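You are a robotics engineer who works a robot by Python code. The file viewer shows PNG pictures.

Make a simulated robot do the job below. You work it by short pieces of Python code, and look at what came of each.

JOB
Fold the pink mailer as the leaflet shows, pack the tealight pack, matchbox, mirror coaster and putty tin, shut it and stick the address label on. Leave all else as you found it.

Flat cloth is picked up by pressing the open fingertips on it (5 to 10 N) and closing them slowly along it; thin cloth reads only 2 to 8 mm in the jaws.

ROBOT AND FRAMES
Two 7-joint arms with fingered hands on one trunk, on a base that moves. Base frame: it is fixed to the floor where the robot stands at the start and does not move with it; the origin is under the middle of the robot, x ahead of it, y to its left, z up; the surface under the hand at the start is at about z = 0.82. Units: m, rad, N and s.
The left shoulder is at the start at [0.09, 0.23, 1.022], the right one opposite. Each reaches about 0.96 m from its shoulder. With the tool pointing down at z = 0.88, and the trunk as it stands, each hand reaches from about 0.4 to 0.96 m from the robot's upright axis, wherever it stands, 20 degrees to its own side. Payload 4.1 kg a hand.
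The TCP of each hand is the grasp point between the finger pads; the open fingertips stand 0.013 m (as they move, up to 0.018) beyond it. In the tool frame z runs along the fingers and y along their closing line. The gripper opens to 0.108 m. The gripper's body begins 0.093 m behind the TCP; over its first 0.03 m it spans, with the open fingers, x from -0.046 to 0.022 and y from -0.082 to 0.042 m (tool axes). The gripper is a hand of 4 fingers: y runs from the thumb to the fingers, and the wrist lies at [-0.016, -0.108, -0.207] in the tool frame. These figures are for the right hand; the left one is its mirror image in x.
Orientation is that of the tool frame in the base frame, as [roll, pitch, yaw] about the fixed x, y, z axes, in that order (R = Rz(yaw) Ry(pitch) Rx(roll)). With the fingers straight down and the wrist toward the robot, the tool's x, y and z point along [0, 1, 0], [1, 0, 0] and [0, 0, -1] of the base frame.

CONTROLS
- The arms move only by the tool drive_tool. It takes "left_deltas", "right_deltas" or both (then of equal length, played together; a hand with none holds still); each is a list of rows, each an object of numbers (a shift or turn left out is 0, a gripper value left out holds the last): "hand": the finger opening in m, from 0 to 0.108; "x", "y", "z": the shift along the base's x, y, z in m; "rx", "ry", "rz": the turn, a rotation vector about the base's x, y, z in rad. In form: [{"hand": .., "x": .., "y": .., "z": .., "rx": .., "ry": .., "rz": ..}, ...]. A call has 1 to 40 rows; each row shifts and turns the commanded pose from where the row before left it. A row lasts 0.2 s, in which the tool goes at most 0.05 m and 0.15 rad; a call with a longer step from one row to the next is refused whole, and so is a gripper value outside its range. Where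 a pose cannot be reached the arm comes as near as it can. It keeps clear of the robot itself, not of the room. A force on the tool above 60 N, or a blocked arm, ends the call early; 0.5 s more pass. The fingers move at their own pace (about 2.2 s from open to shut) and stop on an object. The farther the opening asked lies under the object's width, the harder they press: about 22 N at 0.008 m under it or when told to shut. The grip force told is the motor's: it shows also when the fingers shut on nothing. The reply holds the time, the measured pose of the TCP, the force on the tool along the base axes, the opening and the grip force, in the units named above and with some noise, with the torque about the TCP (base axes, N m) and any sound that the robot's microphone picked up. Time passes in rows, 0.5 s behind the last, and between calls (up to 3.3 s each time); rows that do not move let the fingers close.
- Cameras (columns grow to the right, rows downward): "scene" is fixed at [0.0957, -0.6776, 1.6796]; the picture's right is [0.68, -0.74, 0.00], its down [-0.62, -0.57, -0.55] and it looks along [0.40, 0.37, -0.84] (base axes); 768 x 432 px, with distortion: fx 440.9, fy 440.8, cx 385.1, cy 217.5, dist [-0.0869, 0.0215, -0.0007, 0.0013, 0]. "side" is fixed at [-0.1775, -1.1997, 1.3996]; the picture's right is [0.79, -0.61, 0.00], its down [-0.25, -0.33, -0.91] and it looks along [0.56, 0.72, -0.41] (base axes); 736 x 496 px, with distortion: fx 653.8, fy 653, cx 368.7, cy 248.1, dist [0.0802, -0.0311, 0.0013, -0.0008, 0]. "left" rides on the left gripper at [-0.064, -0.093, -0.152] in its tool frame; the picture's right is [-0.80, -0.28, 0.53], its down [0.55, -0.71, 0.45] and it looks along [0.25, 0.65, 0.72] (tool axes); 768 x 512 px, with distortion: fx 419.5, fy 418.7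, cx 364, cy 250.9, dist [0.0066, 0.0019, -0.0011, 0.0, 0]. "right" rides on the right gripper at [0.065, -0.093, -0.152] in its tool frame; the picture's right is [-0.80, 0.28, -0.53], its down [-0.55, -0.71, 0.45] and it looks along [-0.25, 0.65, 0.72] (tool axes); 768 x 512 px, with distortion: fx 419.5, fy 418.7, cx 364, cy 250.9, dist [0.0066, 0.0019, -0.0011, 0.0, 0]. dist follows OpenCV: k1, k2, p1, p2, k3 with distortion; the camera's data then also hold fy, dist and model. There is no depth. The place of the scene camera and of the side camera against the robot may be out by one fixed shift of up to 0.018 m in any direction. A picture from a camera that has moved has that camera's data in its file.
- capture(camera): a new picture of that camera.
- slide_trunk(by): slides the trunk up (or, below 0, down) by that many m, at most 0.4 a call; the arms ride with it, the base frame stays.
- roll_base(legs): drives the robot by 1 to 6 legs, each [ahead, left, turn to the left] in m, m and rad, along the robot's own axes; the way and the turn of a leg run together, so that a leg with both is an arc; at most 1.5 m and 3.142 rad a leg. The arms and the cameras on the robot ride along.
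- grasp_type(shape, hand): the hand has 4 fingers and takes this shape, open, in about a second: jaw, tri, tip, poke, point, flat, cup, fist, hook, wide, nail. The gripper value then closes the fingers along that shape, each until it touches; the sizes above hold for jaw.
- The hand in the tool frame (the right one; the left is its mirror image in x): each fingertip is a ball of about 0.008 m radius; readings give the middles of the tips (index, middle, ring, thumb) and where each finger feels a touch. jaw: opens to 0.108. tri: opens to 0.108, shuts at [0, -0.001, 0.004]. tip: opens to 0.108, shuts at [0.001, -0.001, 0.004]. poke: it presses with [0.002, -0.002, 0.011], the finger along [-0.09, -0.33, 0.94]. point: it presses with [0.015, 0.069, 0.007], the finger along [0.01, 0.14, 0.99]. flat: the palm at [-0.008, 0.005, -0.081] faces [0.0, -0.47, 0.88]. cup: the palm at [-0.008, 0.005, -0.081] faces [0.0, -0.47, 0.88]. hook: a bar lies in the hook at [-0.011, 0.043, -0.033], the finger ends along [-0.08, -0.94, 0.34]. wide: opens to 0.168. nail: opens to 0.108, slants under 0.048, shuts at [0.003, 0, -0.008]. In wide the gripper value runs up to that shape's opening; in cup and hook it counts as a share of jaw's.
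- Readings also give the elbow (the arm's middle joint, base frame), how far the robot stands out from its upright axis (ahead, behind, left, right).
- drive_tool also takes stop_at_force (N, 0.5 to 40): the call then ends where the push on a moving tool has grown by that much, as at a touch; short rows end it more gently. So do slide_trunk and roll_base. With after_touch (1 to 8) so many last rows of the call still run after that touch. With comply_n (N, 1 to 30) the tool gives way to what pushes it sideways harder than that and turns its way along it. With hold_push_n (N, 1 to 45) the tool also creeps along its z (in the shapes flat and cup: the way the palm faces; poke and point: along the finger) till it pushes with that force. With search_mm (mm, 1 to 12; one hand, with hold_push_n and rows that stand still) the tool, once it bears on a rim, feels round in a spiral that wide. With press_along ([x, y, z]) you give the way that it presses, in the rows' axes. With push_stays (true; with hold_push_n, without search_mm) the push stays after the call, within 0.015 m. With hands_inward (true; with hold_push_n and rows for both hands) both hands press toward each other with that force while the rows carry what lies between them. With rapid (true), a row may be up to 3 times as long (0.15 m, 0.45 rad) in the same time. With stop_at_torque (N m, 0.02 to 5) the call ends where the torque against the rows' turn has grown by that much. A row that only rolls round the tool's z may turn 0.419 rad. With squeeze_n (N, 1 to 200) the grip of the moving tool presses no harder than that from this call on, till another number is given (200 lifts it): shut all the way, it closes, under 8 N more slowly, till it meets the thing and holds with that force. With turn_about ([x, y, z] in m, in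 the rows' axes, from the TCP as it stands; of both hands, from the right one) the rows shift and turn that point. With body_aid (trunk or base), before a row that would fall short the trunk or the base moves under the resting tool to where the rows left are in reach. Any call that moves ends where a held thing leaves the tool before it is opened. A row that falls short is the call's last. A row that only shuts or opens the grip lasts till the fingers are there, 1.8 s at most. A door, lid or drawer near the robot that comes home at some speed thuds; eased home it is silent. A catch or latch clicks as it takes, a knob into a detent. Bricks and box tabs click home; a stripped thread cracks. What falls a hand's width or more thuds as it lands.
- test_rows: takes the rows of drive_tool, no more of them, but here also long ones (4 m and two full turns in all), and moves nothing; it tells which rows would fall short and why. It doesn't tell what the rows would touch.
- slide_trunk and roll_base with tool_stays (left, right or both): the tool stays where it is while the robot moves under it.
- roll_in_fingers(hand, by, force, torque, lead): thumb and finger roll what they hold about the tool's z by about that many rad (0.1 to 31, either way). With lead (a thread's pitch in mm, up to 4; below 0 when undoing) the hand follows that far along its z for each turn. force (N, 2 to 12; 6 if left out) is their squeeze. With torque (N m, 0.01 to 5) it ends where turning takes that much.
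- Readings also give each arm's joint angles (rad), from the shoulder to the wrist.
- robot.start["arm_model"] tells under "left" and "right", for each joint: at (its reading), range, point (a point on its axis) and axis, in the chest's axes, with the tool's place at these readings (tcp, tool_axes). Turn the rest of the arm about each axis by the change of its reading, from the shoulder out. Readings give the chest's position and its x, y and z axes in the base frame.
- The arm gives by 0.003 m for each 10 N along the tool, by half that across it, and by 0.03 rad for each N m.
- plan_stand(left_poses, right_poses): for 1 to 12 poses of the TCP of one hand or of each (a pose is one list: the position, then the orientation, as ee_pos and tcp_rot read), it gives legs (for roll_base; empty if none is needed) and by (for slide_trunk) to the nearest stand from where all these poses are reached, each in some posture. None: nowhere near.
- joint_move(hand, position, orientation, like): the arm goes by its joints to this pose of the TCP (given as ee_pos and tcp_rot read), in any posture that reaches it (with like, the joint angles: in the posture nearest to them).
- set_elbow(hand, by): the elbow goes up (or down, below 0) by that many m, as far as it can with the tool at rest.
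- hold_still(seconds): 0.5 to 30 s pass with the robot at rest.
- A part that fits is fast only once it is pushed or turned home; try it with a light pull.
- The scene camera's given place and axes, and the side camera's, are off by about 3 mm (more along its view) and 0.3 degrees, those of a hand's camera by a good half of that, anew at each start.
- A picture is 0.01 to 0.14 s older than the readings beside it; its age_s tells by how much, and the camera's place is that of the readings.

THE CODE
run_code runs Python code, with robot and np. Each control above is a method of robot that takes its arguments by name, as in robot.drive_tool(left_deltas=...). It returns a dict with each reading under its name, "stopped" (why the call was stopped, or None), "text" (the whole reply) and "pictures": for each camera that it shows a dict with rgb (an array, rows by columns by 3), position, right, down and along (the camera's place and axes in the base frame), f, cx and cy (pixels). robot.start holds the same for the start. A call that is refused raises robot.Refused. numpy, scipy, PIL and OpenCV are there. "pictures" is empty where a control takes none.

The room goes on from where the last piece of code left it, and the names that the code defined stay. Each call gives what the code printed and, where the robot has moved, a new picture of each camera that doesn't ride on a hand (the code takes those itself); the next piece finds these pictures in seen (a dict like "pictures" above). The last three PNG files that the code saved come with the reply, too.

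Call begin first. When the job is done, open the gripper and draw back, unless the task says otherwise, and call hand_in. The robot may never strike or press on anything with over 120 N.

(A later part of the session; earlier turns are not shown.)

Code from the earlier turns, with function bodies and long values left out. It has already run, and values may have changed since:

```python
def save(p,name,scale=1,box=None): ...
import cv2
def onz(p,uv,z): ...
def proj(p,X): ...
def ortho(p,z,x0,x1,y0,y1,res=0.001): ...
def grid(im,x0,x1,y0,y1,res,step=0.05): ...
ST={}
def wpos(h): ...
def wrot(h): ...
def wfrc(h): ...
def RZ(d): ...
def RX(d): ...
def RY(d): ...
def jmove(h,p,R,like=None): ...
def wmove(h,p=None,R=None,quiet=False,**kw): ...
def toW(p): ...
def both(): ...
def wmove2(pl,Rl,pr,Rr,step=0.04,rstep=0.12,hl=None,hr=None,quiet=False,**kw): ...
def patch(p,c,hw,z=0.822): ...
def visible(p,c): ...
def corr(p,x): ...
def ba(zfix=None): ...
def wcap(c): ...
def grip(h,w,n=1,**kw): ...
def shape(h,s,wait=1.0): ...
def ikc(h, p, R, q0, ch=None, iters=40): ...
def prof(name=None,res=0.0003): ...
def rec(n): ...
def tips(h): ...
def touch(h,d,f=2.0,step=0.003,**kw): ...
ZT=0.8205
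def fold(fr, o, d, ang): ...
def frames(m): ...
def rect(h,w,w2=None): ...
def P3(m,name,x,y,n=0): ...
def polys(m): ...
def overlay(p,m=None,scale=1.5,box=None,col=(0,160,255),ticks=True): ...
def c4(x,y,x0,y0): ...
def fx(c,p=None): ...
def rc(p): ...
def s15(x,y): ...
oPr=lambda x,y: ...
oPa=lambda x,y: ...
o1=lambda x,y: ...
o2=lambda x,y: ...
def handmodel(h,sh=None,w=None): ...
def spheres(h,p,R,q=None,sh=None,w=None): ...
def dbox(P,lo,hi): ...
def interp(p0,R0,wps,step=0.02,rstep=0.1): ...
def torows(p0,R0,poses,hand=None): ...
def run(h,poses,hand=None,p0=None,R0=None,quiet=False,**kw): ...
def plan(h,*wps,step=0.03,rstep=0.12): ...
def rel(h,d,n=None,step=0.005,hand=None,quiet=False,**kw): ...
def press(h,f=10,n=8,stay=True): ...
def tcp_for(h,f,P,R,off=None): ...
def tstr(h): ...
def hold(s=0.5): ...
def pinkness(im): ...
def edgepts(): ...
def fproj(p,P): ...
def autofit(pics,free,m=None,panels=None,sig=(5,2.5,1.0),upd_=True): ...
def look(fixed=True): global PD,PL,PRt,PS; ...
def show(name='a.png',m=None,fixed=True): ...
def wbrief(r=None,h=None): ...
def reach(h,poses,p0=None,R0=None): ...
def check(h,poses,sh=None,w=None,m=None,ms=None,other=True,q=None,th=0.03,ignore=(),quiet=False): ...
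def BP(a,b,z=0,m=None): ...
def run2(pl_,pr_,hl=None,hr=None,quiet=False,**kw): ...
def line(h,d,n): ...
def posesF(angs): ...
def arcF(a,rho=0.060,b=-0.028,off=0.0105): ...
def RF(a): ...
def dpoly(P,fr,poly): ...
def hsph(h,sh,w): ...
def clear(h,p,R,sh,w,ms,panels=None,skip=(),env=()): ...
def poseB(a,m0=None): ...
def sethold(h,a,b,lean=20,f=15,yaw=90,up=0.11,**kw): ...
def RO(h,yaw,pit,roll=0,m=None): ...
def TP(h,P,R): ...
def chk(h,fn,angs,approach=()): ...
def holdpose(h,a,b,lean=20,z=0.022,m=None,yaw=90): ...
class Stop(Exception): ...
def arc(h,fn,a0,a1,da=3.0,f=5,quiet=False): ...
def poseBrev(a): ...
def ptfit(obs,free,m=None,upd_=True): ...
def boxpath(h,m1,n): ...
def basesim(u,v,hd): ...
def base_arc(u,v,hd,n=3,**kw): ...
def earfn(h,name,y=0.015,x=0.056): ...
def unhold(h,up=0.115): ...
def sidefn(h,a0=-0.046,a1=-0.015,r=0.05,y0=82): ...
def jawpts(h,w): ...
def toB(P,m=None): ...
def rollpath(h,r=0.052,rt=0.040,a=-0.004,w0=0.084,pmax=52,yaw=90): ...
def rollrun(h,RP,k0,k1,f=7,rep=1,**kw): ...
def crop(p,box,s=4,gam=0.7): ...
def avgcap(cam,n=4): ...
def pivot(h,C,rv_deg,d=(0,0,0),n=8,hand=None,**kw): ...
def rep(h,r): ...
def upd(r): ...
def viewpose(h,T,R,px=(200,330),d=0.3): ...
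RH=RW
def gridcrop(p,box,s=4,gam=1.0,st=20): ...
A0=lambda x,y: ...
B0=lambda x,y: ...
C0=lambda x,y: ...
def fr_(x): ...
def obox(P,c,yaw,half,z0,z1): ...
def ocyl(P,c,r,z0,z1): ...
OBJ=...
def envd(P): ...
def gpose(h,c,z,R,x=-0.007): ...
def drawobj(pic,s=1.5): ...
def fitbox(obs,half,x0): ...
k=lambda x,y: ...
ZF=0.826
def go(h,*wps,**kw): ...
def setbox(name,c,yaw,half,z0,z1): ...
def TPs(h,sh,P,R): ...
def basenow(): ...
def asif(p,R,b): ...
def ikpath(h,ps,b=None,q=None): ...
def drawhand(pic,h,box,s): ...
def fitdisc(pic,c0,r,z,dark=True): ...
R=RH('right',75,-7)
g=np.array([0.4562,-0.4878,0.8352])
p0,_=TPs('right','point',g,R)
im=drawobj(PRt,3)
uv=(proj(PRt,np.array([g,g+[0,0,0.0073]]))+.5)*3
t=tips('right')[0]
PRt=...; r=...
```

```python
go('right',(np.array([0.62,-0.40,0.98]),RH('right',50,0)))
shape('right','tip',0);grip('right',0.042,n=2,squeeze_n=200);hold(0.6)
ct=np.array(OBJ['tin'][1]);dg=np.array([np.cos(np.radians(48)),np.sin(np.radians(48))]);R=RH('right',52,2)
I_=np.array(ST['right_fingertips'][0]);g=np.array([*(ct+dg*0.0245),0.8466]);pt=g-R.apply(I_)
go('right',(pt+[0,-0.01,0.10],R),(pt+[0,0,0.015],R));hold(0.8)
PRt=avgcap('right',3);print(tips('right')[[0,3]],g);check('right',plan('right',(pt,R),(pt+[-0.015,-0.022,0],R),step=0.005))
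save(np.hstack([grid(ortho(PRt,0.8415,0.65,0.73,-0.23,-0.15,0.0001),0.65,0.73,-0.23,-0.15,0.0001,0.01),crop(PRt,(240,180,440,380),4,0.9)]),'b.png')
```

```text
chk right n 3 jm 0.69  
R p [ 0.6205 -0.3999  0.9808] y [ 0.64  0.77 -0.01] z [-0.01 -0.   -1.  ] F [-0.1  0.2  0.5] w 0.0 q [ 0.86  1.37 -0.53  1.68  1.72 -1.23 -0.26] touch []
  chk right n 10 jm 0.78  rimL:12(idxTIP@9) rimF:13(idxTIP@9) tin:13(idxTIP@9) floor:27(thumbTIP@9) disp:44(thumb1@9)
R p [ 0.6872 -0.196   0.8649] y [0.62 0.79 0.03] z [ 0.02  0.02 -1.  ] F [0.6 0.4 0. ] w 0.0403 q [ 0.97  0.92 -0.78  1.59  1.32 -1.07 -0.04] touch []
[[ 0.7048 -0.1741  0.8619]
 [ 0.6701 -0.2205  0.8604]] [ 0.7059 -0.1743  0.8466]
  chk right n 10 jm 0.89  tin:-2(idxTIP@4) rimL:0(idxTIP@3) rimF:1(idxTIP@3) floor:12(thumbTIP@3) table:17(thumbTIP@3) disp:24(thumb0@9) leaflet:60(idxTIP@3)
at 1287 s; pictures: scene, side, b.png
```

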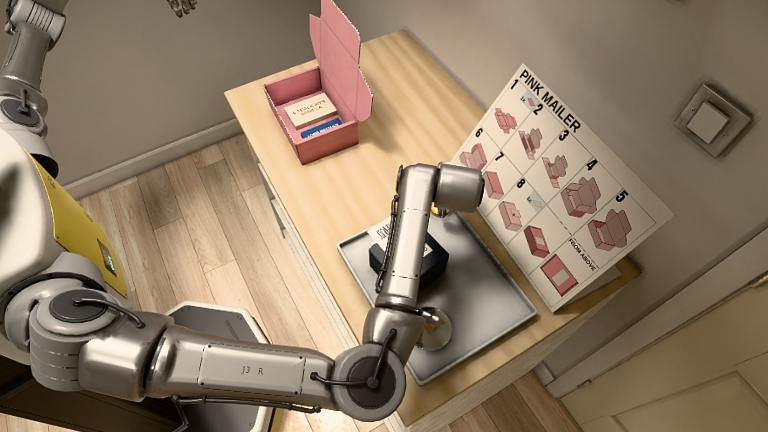

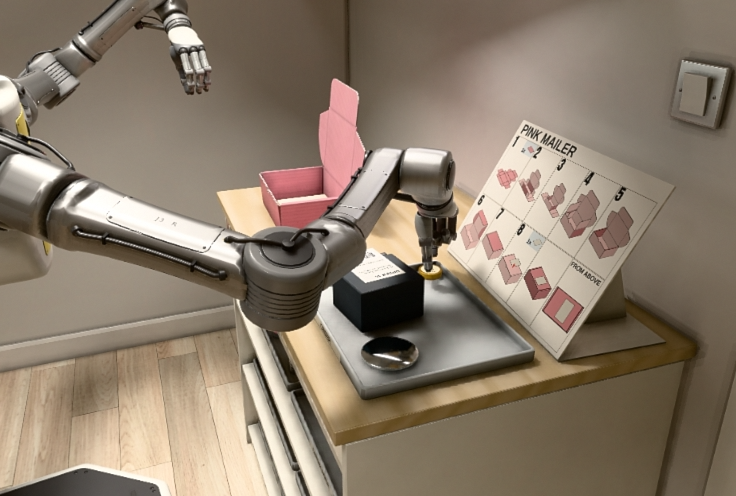

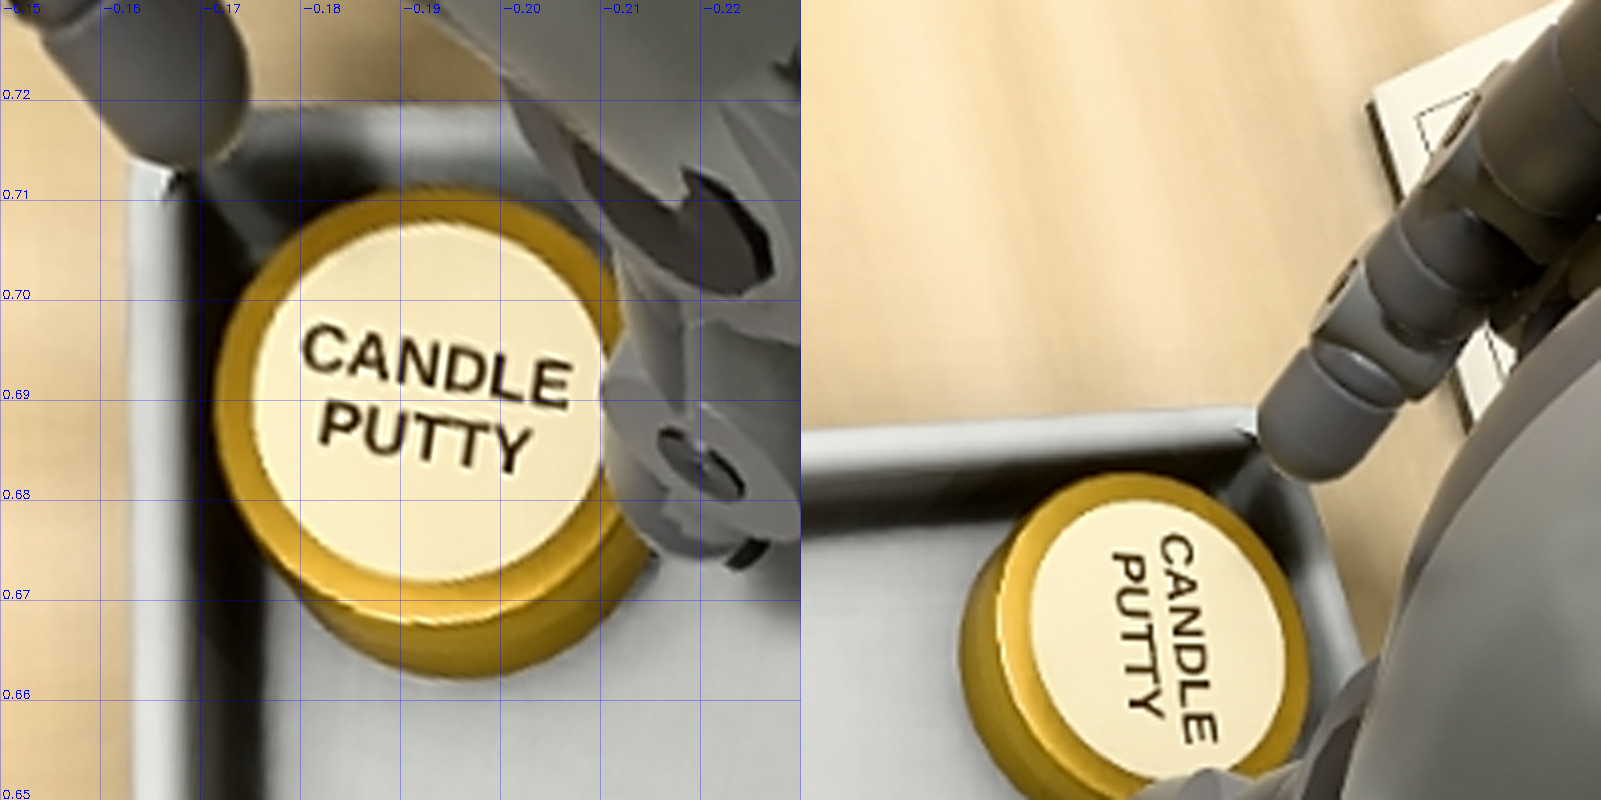

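```python
rel('right',[0.0006,-0.0014,-0.008],quiet=True)
r=touch('right',[0,0,-0.014],f=2,step=0.001);print(bool(r['stopped']),tips('right')[[0,3]],ST['right_touch'])
ps=plan('right',(wpos('right')+[-0.016,-0.022,0],None),step=0.002)
r=run('right',ps,hold_push_n=2,press_along=[0,0,-1]);print(tips('right')[[0,3]])
rel('right',[0.001,0.001,0.02],quiet=True);hold(0.5)
PRt=avgcap('right',2);save(np.hstack([grid(ortho(PRt,0.8415,0.63,0.73,-0.25,-0.15,0.000125),0.63,0.73,-0.25,-0.15,0.000125,0.01),crop(PRt,(240,180,440,380),4,0.9)]),'b.png')
```

```text
True [[ 0.7055 -0.1773  0.8465]
 [ 0.6715 -0.223   0.8459]] [[-0.0041, 0.0307, 0.0093], None, None, None]
R p [ 0.6726 -0.2205  0.849 ] y [0.62 0.79 0.03] z [ 0.02  0.03 -1.  ] F [1.3 0.4 2.1] w 0.0407 q [ 0.9   0.97 -0.76  1.64  1.32 -1.04 -0.05] touch [0]
[[ 0.6896 -0.1993  0.8452]
 [ 0.6554 -0.2449  0.8444]]
at 1296 s; pictures: scene, side, b.png
```

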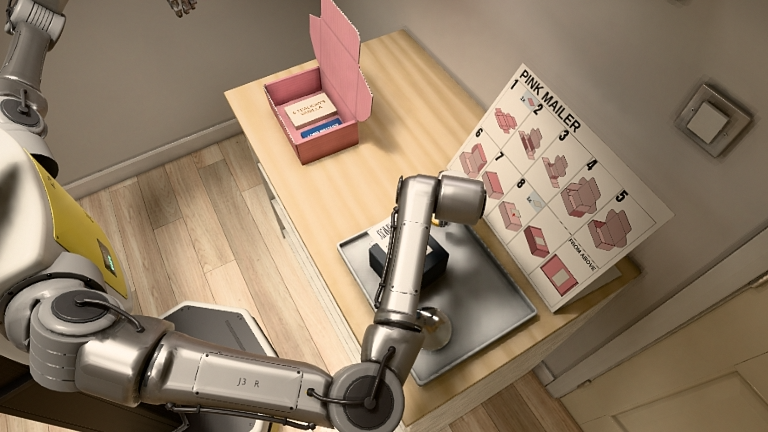

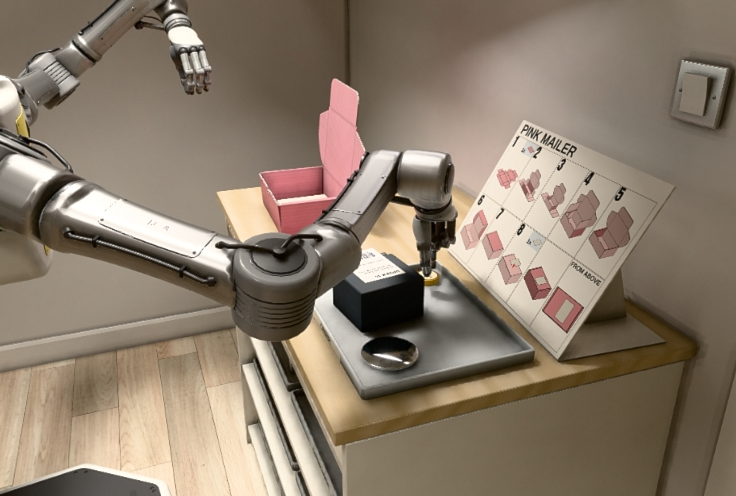

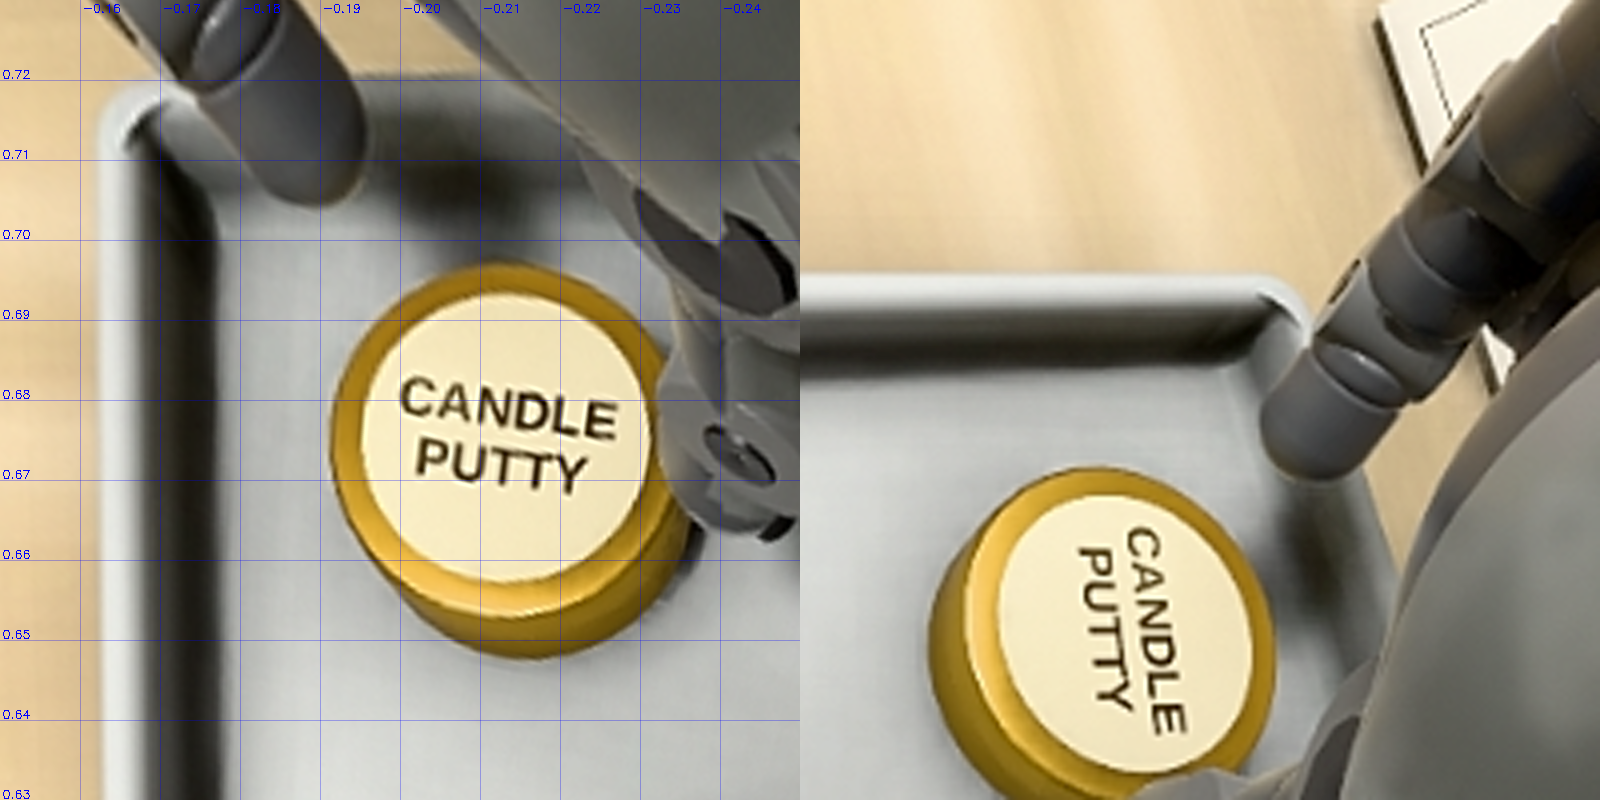

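```python
ct=np.array([0.6755,-0.2128]);OBJ['tin']=('c',tuple(ct),0.022,ZF,0.841)
grip('right',0.052,n=2);hold(0.5)
pt,R=gpose('right',ct,0.8372,RH('right',56,1),x=-0.0015)
go('right',(pt+[0,0,0.022],R));go('right',(pt,R),step=0.004,free=0.0,stop_at_force=2)
grip('right',0.0,n=3,squeeze_n=7);hold(0.5);print(ST['right_grip_width'],ST['right_touch'],wfrc('right'))
del OBJ['tin']
ct=np.array([0.615,-0.428]);p1,R1=gpose('right',ct,0.8372,RH('right',75,1),x=-0.0015)
go('right',(pt+[0,0,0.004],R),(np.array([0.668,-0.26,pt[2]+0.004]),R1),(np.array([0.668,-0.36,pt[2]+0.004]),R1),(p1+[0,0,0.004],R1),step=0.015)
r=touch('right',[0,0,-0.008],f=1.5,step=0.001);print(tips('right')[[0,3]],ST['right_touch'])
grip('right',0.055,n=2,squeeze_n=200);hold(0.5);rel('right',[0,0,0.03],step=0.01,quiet=True)
go('right',(np.array([0.60,-0.46,0.93]),RH('right',35,0)));grip('right',0.1,n=2);hold(0.5);PRt=avgcap('right',2)
ct,sc_=fitdisc(PRt,ct,0.0218,0.841);print(ct,sc_);OBJ['tin']=('c',tuple(ct),0.022,ZF,0.841)
c,sc_=fitdisc(PRt,(0.52,-0.425),0.044,0.832);print(c,sc_);save(drawobj(PRt),'a.png')
```

```text
chk right n 1 jm 0.92  tin:14(thumbTIP@0) rimL:16(idxTIP@0) rimF:19(idxTIP@0) floor:26(thumbTIP@0) disp:30(thumb1@0)
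R p [ 0.6742 -0.2119  0.8646] y [0.56 0.83 0.02] z [ 0.02  0.02 -1.  ] F [ 0.6 -0.4  0.2] w 0.0508 q [ 0.95  0.96 -0.75  1.61  1.39 -1.09 -0.14] touch []
  chk right n 6 jm 0.92  tin:3(idxTIP@5) floor:4(thumbTIP@5) rimL:7(idx2@5) table:9(thumbTIP@5) rimF:12(idx2@5) disp:27(thumb0@5)
R p [ 0.6738 -0.2118  0.8395] y [0.55 0.83 0.02] z [ 0.    0.02 -1.  ] F [-0.2  0.5 -0.2] w 0.0508 q [ 0.92  0.94 -0.76  1.58  1.39 -1.07 -0.17] touch []
0.0405 [[0.0004, 0.0222, 0.0051], None, None, [-0.0018, -0.0219, 0.004]] [ 0.061  -0.1905  0.1   ]
  chk right n 18 jm 0.69  floor:8(idxTIP@0) rimL:11(idx2@0) table:13(idxTIP@0) rimF:15(idx2@0) disp:22(thumb0@6) rimR:29(thumb2@17)
R p [ 0.6142 -0.4284  0.8451] y [0.26 0.97 0.01] z [ 0.    0.01 -1.  ] F [-0.6 -0.6  0.2] w 0.0406 q [ 0.75  1.23 -0.55  1.43  1.89 -1.3  -0.95] touch [0, 3]
[[ 0.6195 -0.4011  0.8364]
 [ 0.6079 -0.4542  0.8369]] [[-0.0003, 0.0217, 0.0054], None, None, [-0.0019, -0.022, 0.0037]]
  chk right n 6 jm 0.74  disp:56(idx1@0)
R p [ 0.6015 -0.4609  0.93  ] y [0.82 0.57 0.01] z [ 0.01  0.   -1.  ] F [-0.2 -0.8  0.4] w 0.0561 q [ 0.65  1.51 -0.55  1.79  1.61 -0.98 -0.04] touch []
[ 0.6132 -0.4295] 45.51853099760385
[ 0.5175 -0.4204] 42.35669065558207
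at 1316 s; pictures: scene, side, a.png
```

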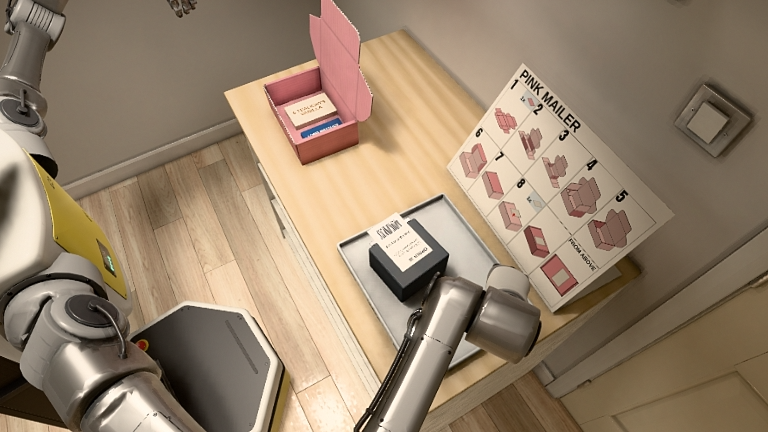

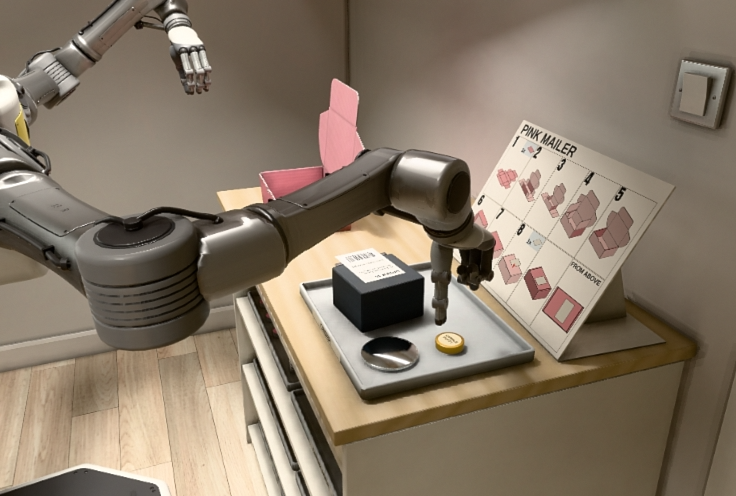

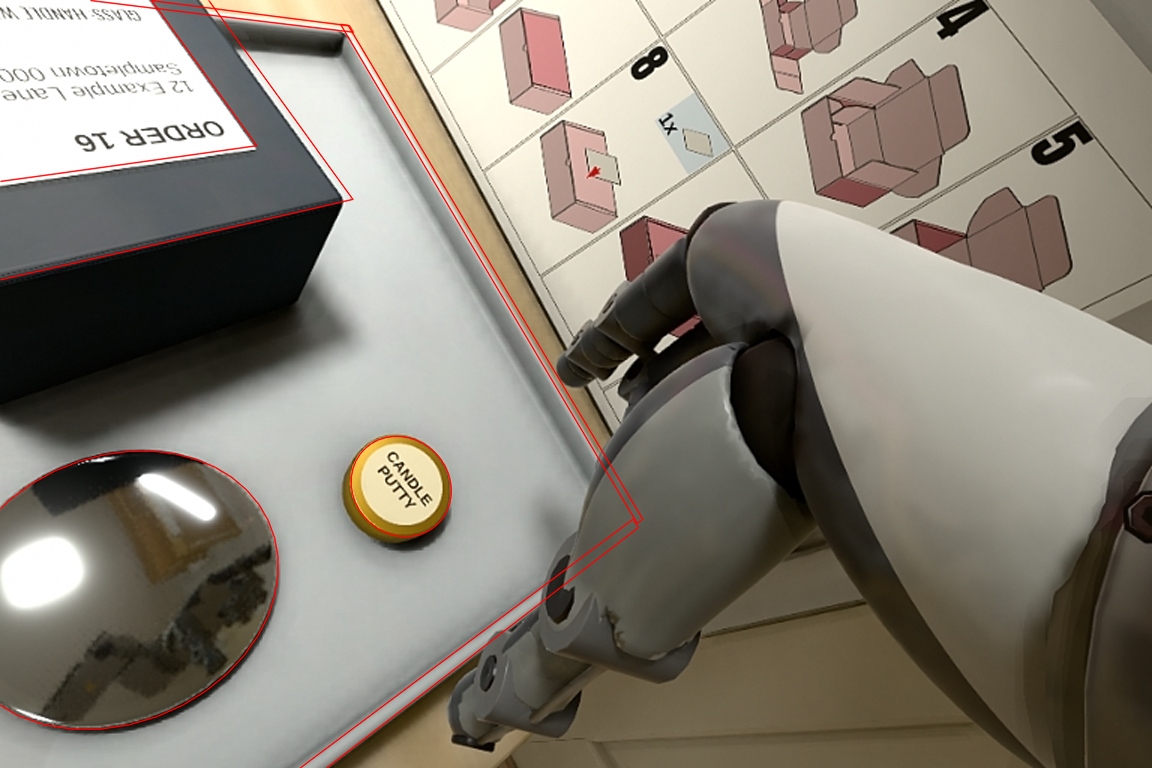

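```python
OBJ['mirror']=('c',(0.5176,-0.420),0.044,ZF,0.8325)
def st(tag=''):
    T=tips('right')[[0,3]];print(tag,'w',ST['right_grip_width'],'gf',ST['right_finger_force'],'tipz',T[:,2].round(4),'d',round(np.linalg.norm(T[0]-T[1]),4),'F',wfrc('right').round(1),'tcpz',wpos('right')[2],[ST['right_fingertips'][i] for i in(0,3)],ST['right_touch'] and [ST['right_touch'][i] for i in(0,3)])
pm,Rm=gpose('right',(0.5176,-0.420),0.8350,RH('right',32,1.5),x=-0.003)
grip('right',0.094,n=2);hold(0.6)
go('right',(pm+[0,0,0.06],Rm),(pm+[0,0,0.02],Rm));hold(0.5);st('hover');print(tips('right')[[0,3]].mean(0))
run('right',plan('right',(pm+[0,0,0.001],Rm),step=0.003),quiet=True);hold(0.5);st('low')
press('right',6,n=5,stay=False);st('6N')
press('right',15,n=6,stay=False);st('15N')
r=upd(robot.drive_tool(right_deltas=[{'hand':0.076}]*6,hold_push_n=15,press_along=[0,0,-1],squeeze_n=12));hold(0.5);st('shut')
Pa=avgcap('right',2);save(crop(Pa,(180,190,450,510),3,0.8),'a.png')
```

```text
chk right n 6 jm 0.36  mirror:17(thumbTIP@5) rimN:20(thumbTIP@5) floor:21(thumbTIP@5) table:27(thumbTIP@5) disp:40(idx1@5)
R p [ 0.5143 -0.4182  0.8571] y [0.85 0.53 0.02] z [ 0.01  0.02 -1.  ] F [ 0.3 -1.   1. ] w 0.0938 q [ 0.33  1.65 -0.57  2.15  1.27 -0.67  0.37] touch []
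hover w 0.0938 gf 0.0 tipz [0.8549 0.8539] d 0.1086 F [-0.6  0.2 -0.2] tcpz 0.8573 [[-0.0005, 0.0535, 0.0034], [-0.0056, -0.055, 0.0023]] None
[ 0.5155 -0.4211  0.8544]
low w 0.0938 gf 0.1 tipz [0.8386 0.8363] d 0.1086 F [ 0.2 -0.4 -0.2] tcpz 0.8403 [[-0.0005, 0.0535, 0.0034], [-0.0056, -0.055, 0.0023]] None
R p [ 0.517  -0.4159  0.8386] y [0.85 0.53 0.02] z [ 0.02  0.01 -1.  ] F [-0.1 -0.3  6. ] w 0.0929 q [ 0.31  1.6  -0.59  2.14  1.21 -0.66  0.38] touch [3]
6N w 0.0929 gf 0.0 tipz [0.8365 0.8358] d 0.1084 F [-0.1 -0.3  6. ] tcpz 0.8386 [[-0.0005, 0.0535, 0.0034], [-0.0055, -0.0548, 0.0015]] [None, [-0.0024, -0.0621, 0.0103]]
R p [ 0.5167 -0.4157  0.8385] y [0.85 0.53 0.02] z [ 0.02  0.   -1.  ] F [ 1.1 -0.8 16.3] w 0.093 q [ 0.32  1.6  -0.59  2.13  1.21 -0.67  0.38] touch [0, 3]
15N w 0.093 gf 2.6 tipz [0.8344 0.8345] d 0.1021 F [ 1.1 -0.8 16.3] tcpz 0.8385 [[0.0004, 0.0472, 0.005], [-0.0066, -0.0546, 0.003]] [[0.0025, 0.0514, 0.0116], [-0.003, -0.0609, 0.0107]]
shut w 0.0861 gf 12.3 tipz [0.8348 0.8346] d 0.0974 F [-3.1 -1.2 15.9] tcpz 0.8388 [[0.0007, 0.0437, 0.005], [-0.0051, -0.0535, 0.003]] [[0.0007, 0.0433, 0.0089], [-0.0036, -0.0563, 0.0076]]
at 1327 s; pictures: scene, side, a.png
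```

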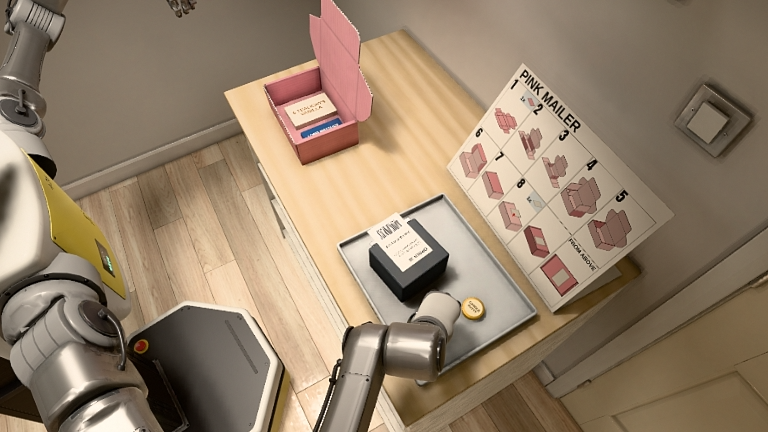

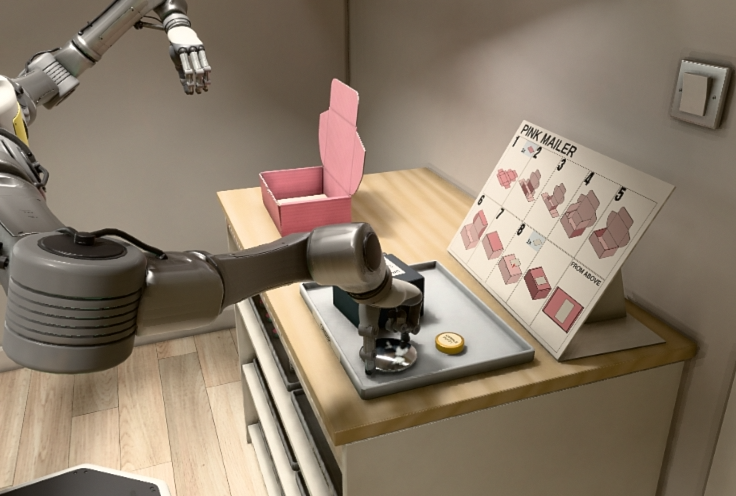

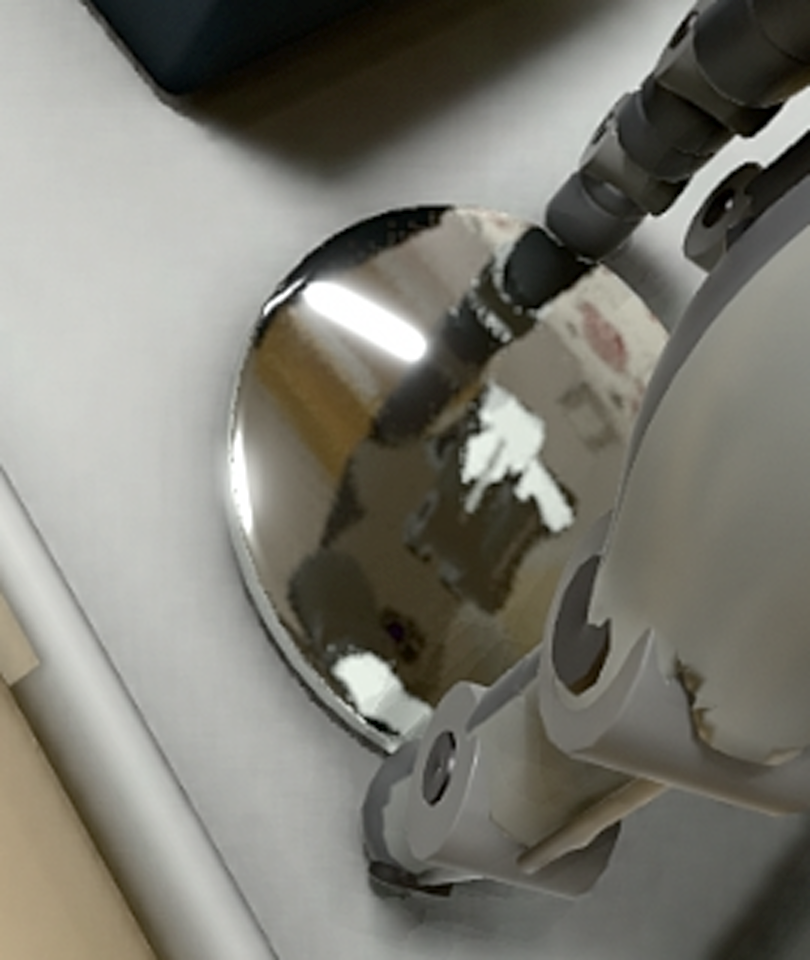

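```python
for i in range(3):
    r=rel('right',[0,0,0.003],step=0.001,quiet=True);st('up%d'%i)
    if r['stopped'] or ST['right_grip_width']<0.080: print(r['stopped']);break
hold(1.0);st('hold');print(ST['right_mean force'])
Pb=avgcap('right',2);save(np.hstack([crop(Pa,(180,190,450,510),3,0.8),crop(Pb,(180,190,450,510),3,0.8)]),'a.png')
```

```text
up0 w 0.0846 gf 5.1 tipz [0.8348 0.8338] d 0.0981 F [-2.3 -0.   9. ] tcpz 0.838 [[0.0003, 0.0454, 0.0045], [-0.0061, -0.0525, 0.0027]] [[-0.0013, 0.0408, 0.0079], [-0.0046, -0.0505, 0.0067]]
up1 w 0.0856 gf 5.0 tipz [0.8365 0.8351] d 0.0981 F [-1.2 -1.3  5.2] tcpz 0.8395 [[0.0003, 0.0454, 0.0045], [-0.0061, -0.0525, 0.0027]] [[-0.0008, 0.0412, 0.0095], [-0.0048, -0.046, 0.0053]]
up2 w 0.0793 gf 5.1 tipz [0.8383 0.8364] d 0.0952 F [-1.1 -0.7  2.5] tcpz 0.8411 [[0.0003, 0.0441, 0.0044], [-0.0058, -0.0509, 0.0029]] [[0.0004, 0.0417, 0.0092], [-0.0053, -0.0455, 0.0071]]
None
hold w 0.0775 gf 3.3 tipz [0.8388 0.8379] d 0.0902 F [-1.2 -1.1  4.9] tcpz 0.8424 [[-0.0007, 0.0425, 0.0051], [-0.0053, -0.0476, 0.0029]] [[-0.001, 0.0411, 0.0104], [-0.0045, -0.0442, 0.008]]
[-1.5, -0.56, 3.94]
at 1331 s; pictures: scene, side, a.png
```

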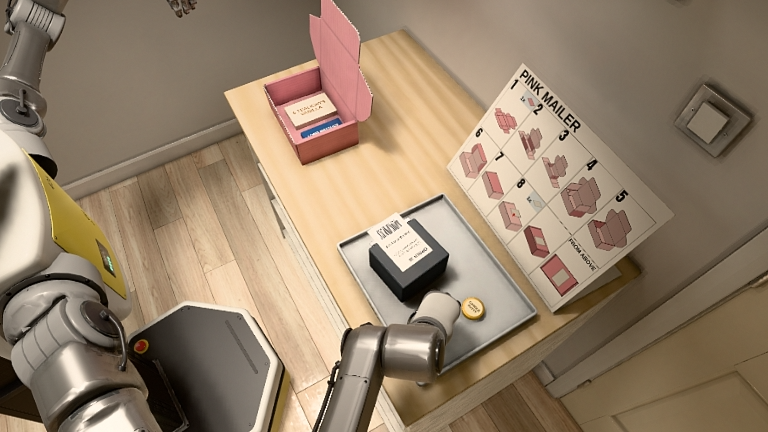

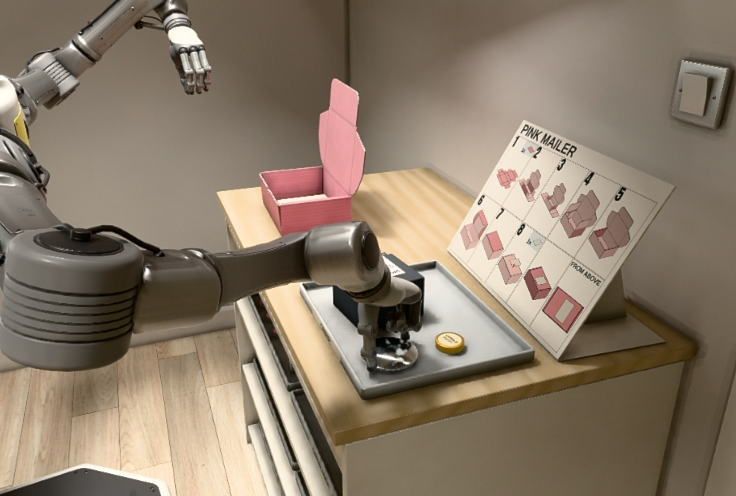

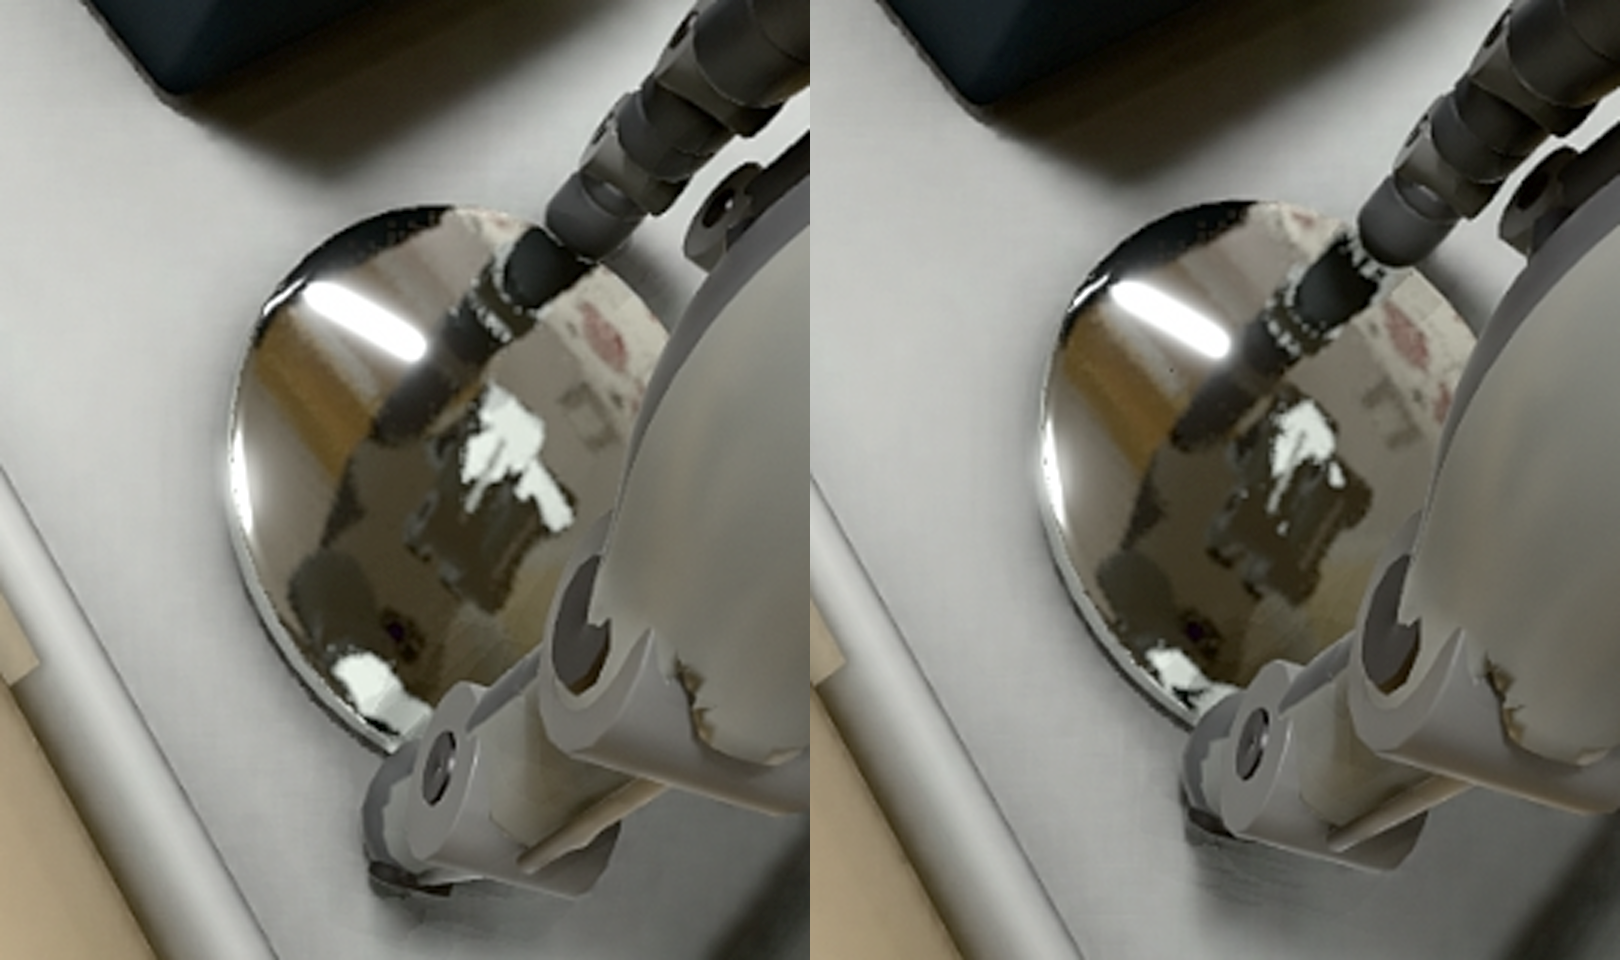

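```python
grip('right',0.1,n=2,squeeze_n=200);rel('right',[0,0,0.03],step=0.01,quiet=True)
go('right',(np.array([0.60,-0.46,0.94]),RH('right',35,0)));hold(0.5);PRt=avgcap('right',2)
c,sc_=fitdisc(PRt,(0.52,-0.425),0.044,0.832);print(c,sc_);OBJ['mirror']=('c',tuple(c),0.044,ZF,0.8325)
dm=ct-c;ym=np.degrees(np.arctan2(dm[1],dm[0]));print(ym,np.linalg.norm(dm))
TH0=np.array([-0.0055,-0.050,0.0025])
def tiltpose(s,pit,z=0.8352):
    e=np.array([np.cos(np.radians(ym)),np.sin(np.radians(ym))]);R=RH('right',ym-3,pit);T=np.array([*(c+e*(s-0.050)),z]);return T-R.apply(TH0),R
TP_=[tiltpose(0,0),tiltpose(0.005,10),tiltpose(0.02,22),tiltpose(0.065,22)]
for b in[(-0.09,-0.06,8),(-0.2,-0.06,8),(-0.25,-0.05,0),(-0.22,0.0,-5),(-0.3,-0.05,0)]:
    p1,R1=asif(*TP_[0],b);ps=interp(wpos('right'),wrot('right'),[(p1+[0,0,0.1],R1)]+[asif(p,R,b) for p,R in TP_],step=0.05,rstep=0.15)
    print(b,ikpath('right',ps))
PL=wcap('left');save(PL['rgb'],'a.png')
```

```text
chk right n 4 jm 0.44  disp:53(idx1@0)
R p [ 0.5984 -0.4609  0.9414] y [ 0.82  0.58 -0.  ] z [-0.  0. -1.] F [ 0.5 -0.7  0.7] w 0.1007 q [ 0.66  1.52 -0.53  1.79  1.65 -1.   -0.06] touch []
[ 0.5185 -0.4159] 42.32913865200573
-8.143834940666691 0.09568337240014103
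(-0.09, -0.06, 8) (array([ 0.3156,  1.3838, -0.6919,  2.1445,  0.1418, -1.0758,  1.5447]), 0.22, 0.0001)
(-0.2, -0.06, 8) (array([ 0.5656,  1.1945, -0.7555,  1.8   ,  0.2564, -0.9919,  1.3427]), 0.56, 0.0)
(-0.25, -0.05, 0) (array([ 0.8287,  0.9242, -0.8658,  1.4894,  0.31  , -0.9145,  1.1606]), 0.68, 0.0001)
(-0.22, 0.0, -5) (array([ 0.8282,  0.9038, -0.8482,  1.4895,  0.3454, -0.8669,  1.0758]), 0.71, 0.0001)
(-0.3, -0.05, 0) (array([ 0.9298,  0.8249, -0.8931,  1.2515,  0.3584, -0.822 ,  1.0805]), 0.73, 0.0001)
at 1336 s; pictures: scene, side, a.png
```

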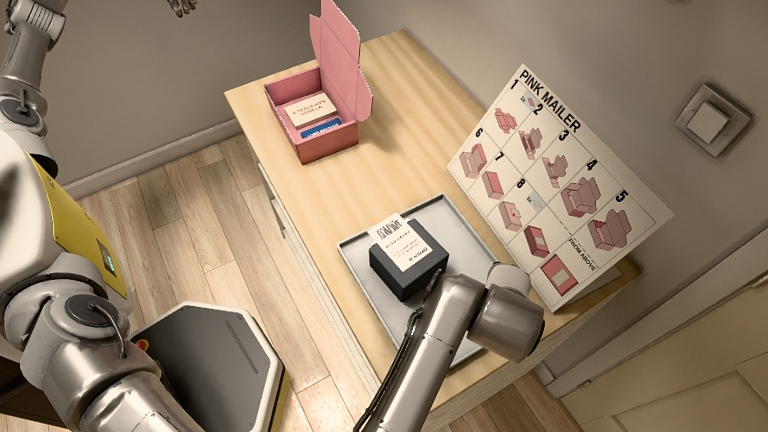

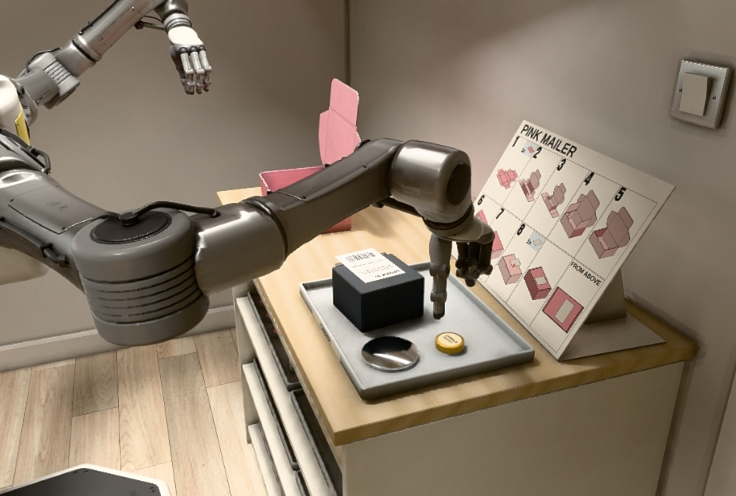

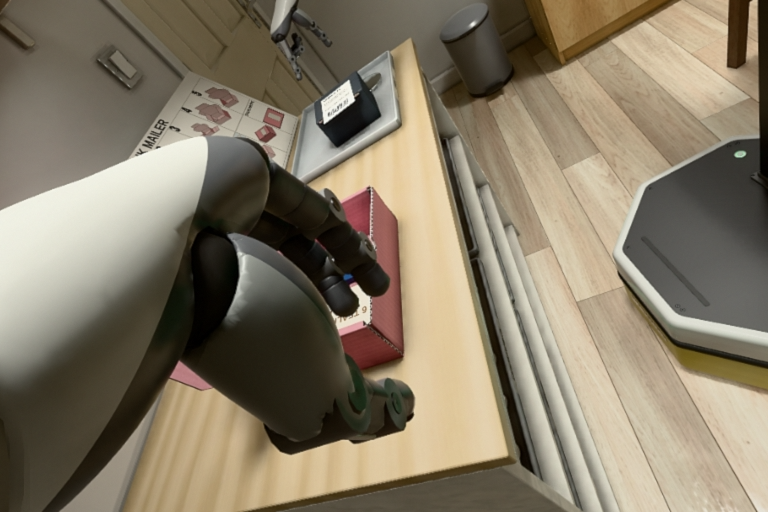

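```python
leg=onz(PL,(736,66),0.0);print(leg,onz(PL,(560,62),0.0),onz(PL,(485,95),0.0));assert np.hypot(*(leg[:2]-[-0.2,-0.06]))>0.6
go('right',(np.array([0.63,-0.44,0.97]),RH('right',10,0)))
base_arc(-0.2,-0.06,8,n=1)
grip('right',0.1,n=2)
pm,Rm=gpose('right',c,0.8340,RH('right',ym-3,-0.5),x=-0.003)
go('right',(pm+[0,0,0.09],Rm),(pm+[0,0,0.02],Rm));hold(0.5);st('hover');print(tips('right')[[0,3]],tips('right')[[0,3]].mean(0))
check('right',interp(pm,Rm,TP_[1:],step=0.005),w=0.084)
PRt=avgcap('right',2);c2,sc_=fitdisc(PRt,c,0.044,0.832);print(c2,sc_);save(drawobj(PRt),'a.png')
```

```text
[-0.4285 -0.8606  0.    ] [-0.0339 -1.4507  0.    ] [ 0.3244 -1.5375  0.    ]
  chk right n 4 jm 0.67  
R p [ 0.6317 -0.4387  0.9695] y [0.99 0.17 0.  ] z [ 0. -0. -1.] F [0.3 0.5 0.3] w 0.1007 q [ 0.78  1.45 -0.62  1.86  1.24 -1.14  0.61] touch []
base [-0.1985 -0.0554  0.    ] 7.905125923749844 None
  chk right n 7 jm 0.59  rimN:12(thumbTIP@6) tin:13(idxTIP@6) mirror:18(idxTIP@6) floor:20(idxTIP@6) table:26(idxTIP@6) disp:48(thumb0@6)
R p [ 0.5184 -0.4128  0.8568] y [ 0.98 -0.19 -0.01] z [-0.01 -0.   -1.  ] F [0.  0.3 0. ] w 0.1007 q [ 0.67  1.28 -0.74  1.9   0.81 -1.24  1.14] touch []
hover w 0.1007 gf 0.0 tipz [0.85   0.8555] d 0.1107 F [ 0.3 -0.2 -0.9] tcpz 0.8573 [[-0.0005, 0.053, 0.0066], [-0.0062, -0.0575, 0.0025]] None
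[[ 0.5701 -0.4234  0.85  ]
 [ 0.4607 -0.4078  0.8555]] [ 0.5154 -0.4156  0.8528]
  chk right n 15 jm 0.56  mirror:-5(thumbTIP@2) floor:1(thumbTIP@2) table:7(thumbTIP@2) rimN:14(thumb2@0) tin:14(idxTIP@0) disp:38(thumb0@10)
[ 0.5192 -0.4177] 34.117193310711315
at 1342 s; pictures: scene, side, a.png
```

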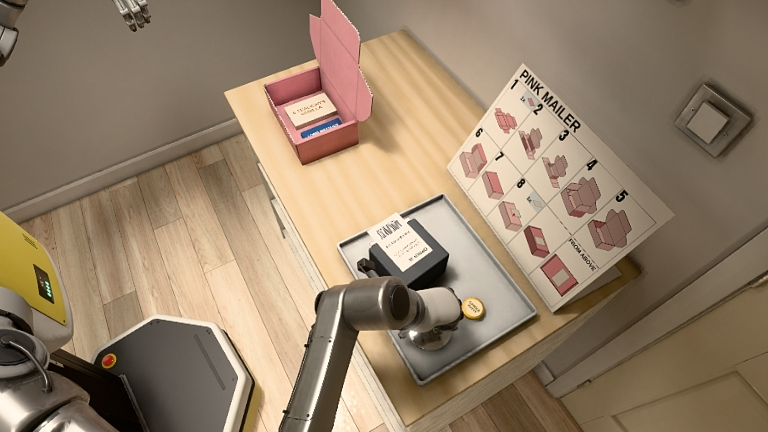

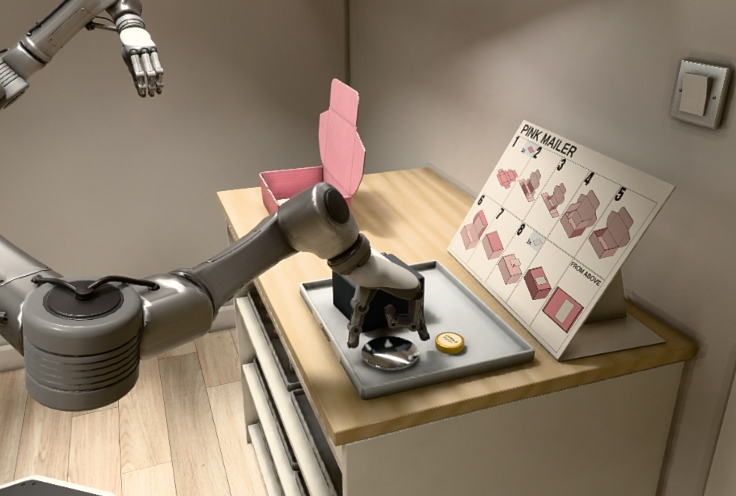

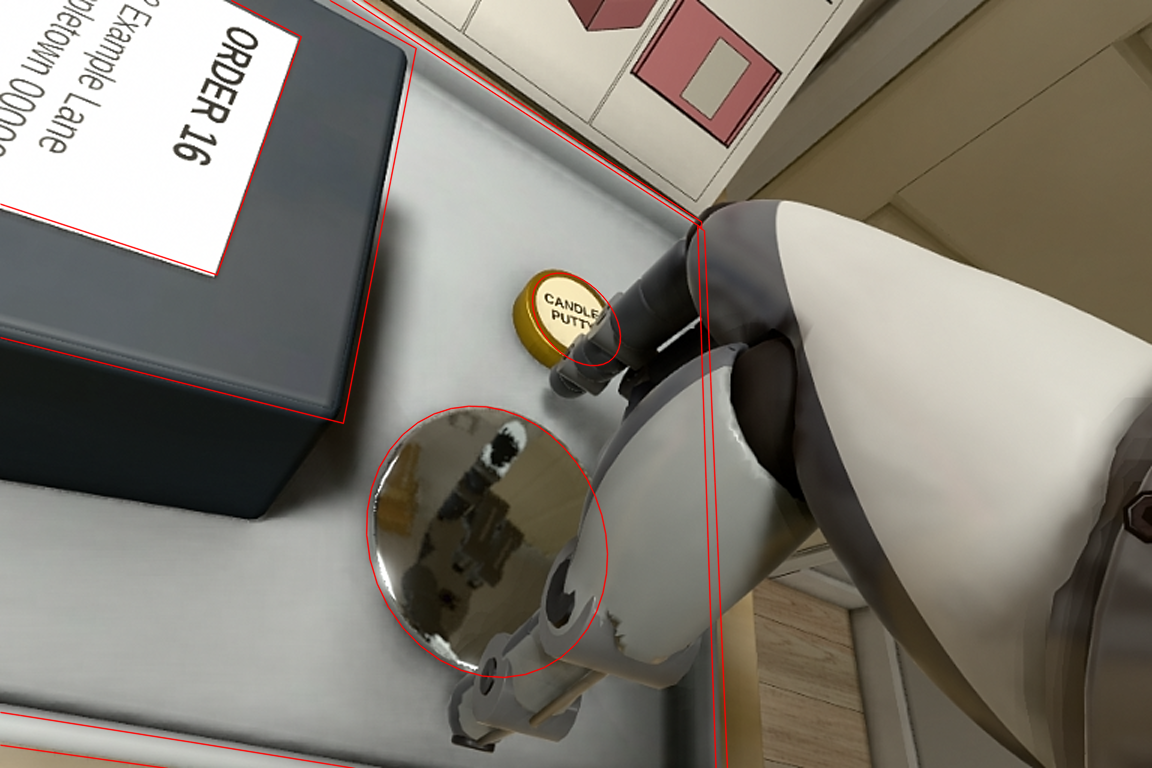

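```python
c=c2;OBJ['mirror']=('c',tuple(c),0.044,ZF,0.8325)
Rm=RH('right',ym-3,0.6);mid=np.mean([ST['right_fingertips'][i] for i in(0,3)],0);pm=np.array([*c,0.8335])-Rm.apply(mid)
run('right',plan('right',(pm+[0,0,0.015],Rm),(pm+[0,0,0.004],Rm),step=0.003),quiet=True);hold(0.5);st('low');print(tips('right')[[0,3]])
press('right',3,n=6,stay=False);st('3N')
r=upd(robot.drive_tool(right_deltas=[{'hand':0.074}]*7,hold_push_n=3,press_along=[0,0,-1],squeeze_n=8));hold(0.5);st('shut')
Pa=avgcap('right',2);PD=avgcap('side',2);save(np.hstack([crop(Pa,(200,190,470,510),3,0.8),crop(PD,(340,290,436,386),10,0.8)]),'a.png')
```

```text
low w 0.1007 gf 0.1 tipz [0.8377 0.8403] d 0.1107 F [ 0.2 -0.7 -0.1] tcpz 0.8436 [[-0.0005, 0.053, 0.0066], [-0.0062, -0.0575, 0.0025]] None
[[ 0.5749 -0.4269  0.8377]
 [ 0.4653 -0.4114  0.8403]]
R p [ 0.5234 -0.4159  0.8369] y [ 0.98 -0.19  0.01] z [ 0.01 -0.   -1.  ] F [ 0.4 -0.1  2.6] w 0.1006 q [ 0.63  1.26 -0.74  1.88  0.74 -1.19  1.15] touch [3]
3N w 0.1006 gf 0.0 tipz [0.833  0.8336] d 0.1144 F [ 0.4 -0.1  2.6] tcpz 0.8369 [[0.0005, 0.0567, 0.0047], [-0.0062, -0.0575, 0.0025]] [None, [-0.0047, -0.0613, 0.0098]]
shut w 0.0832 gf 5.5 tipz [0.8346 0.8345] d 0.0961 F [-1.2  0.7  3. ] tcpz 0.8383 [[-0.0004, 0.0473, 0.0043], [-0.0059, -0.0486, 0.0031]] [[0.0015, 0.0425, 0.0067], [-0.0045, -0.0464, 0.0055]]
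at 1348 s; pictures: scene, side, a.png
```

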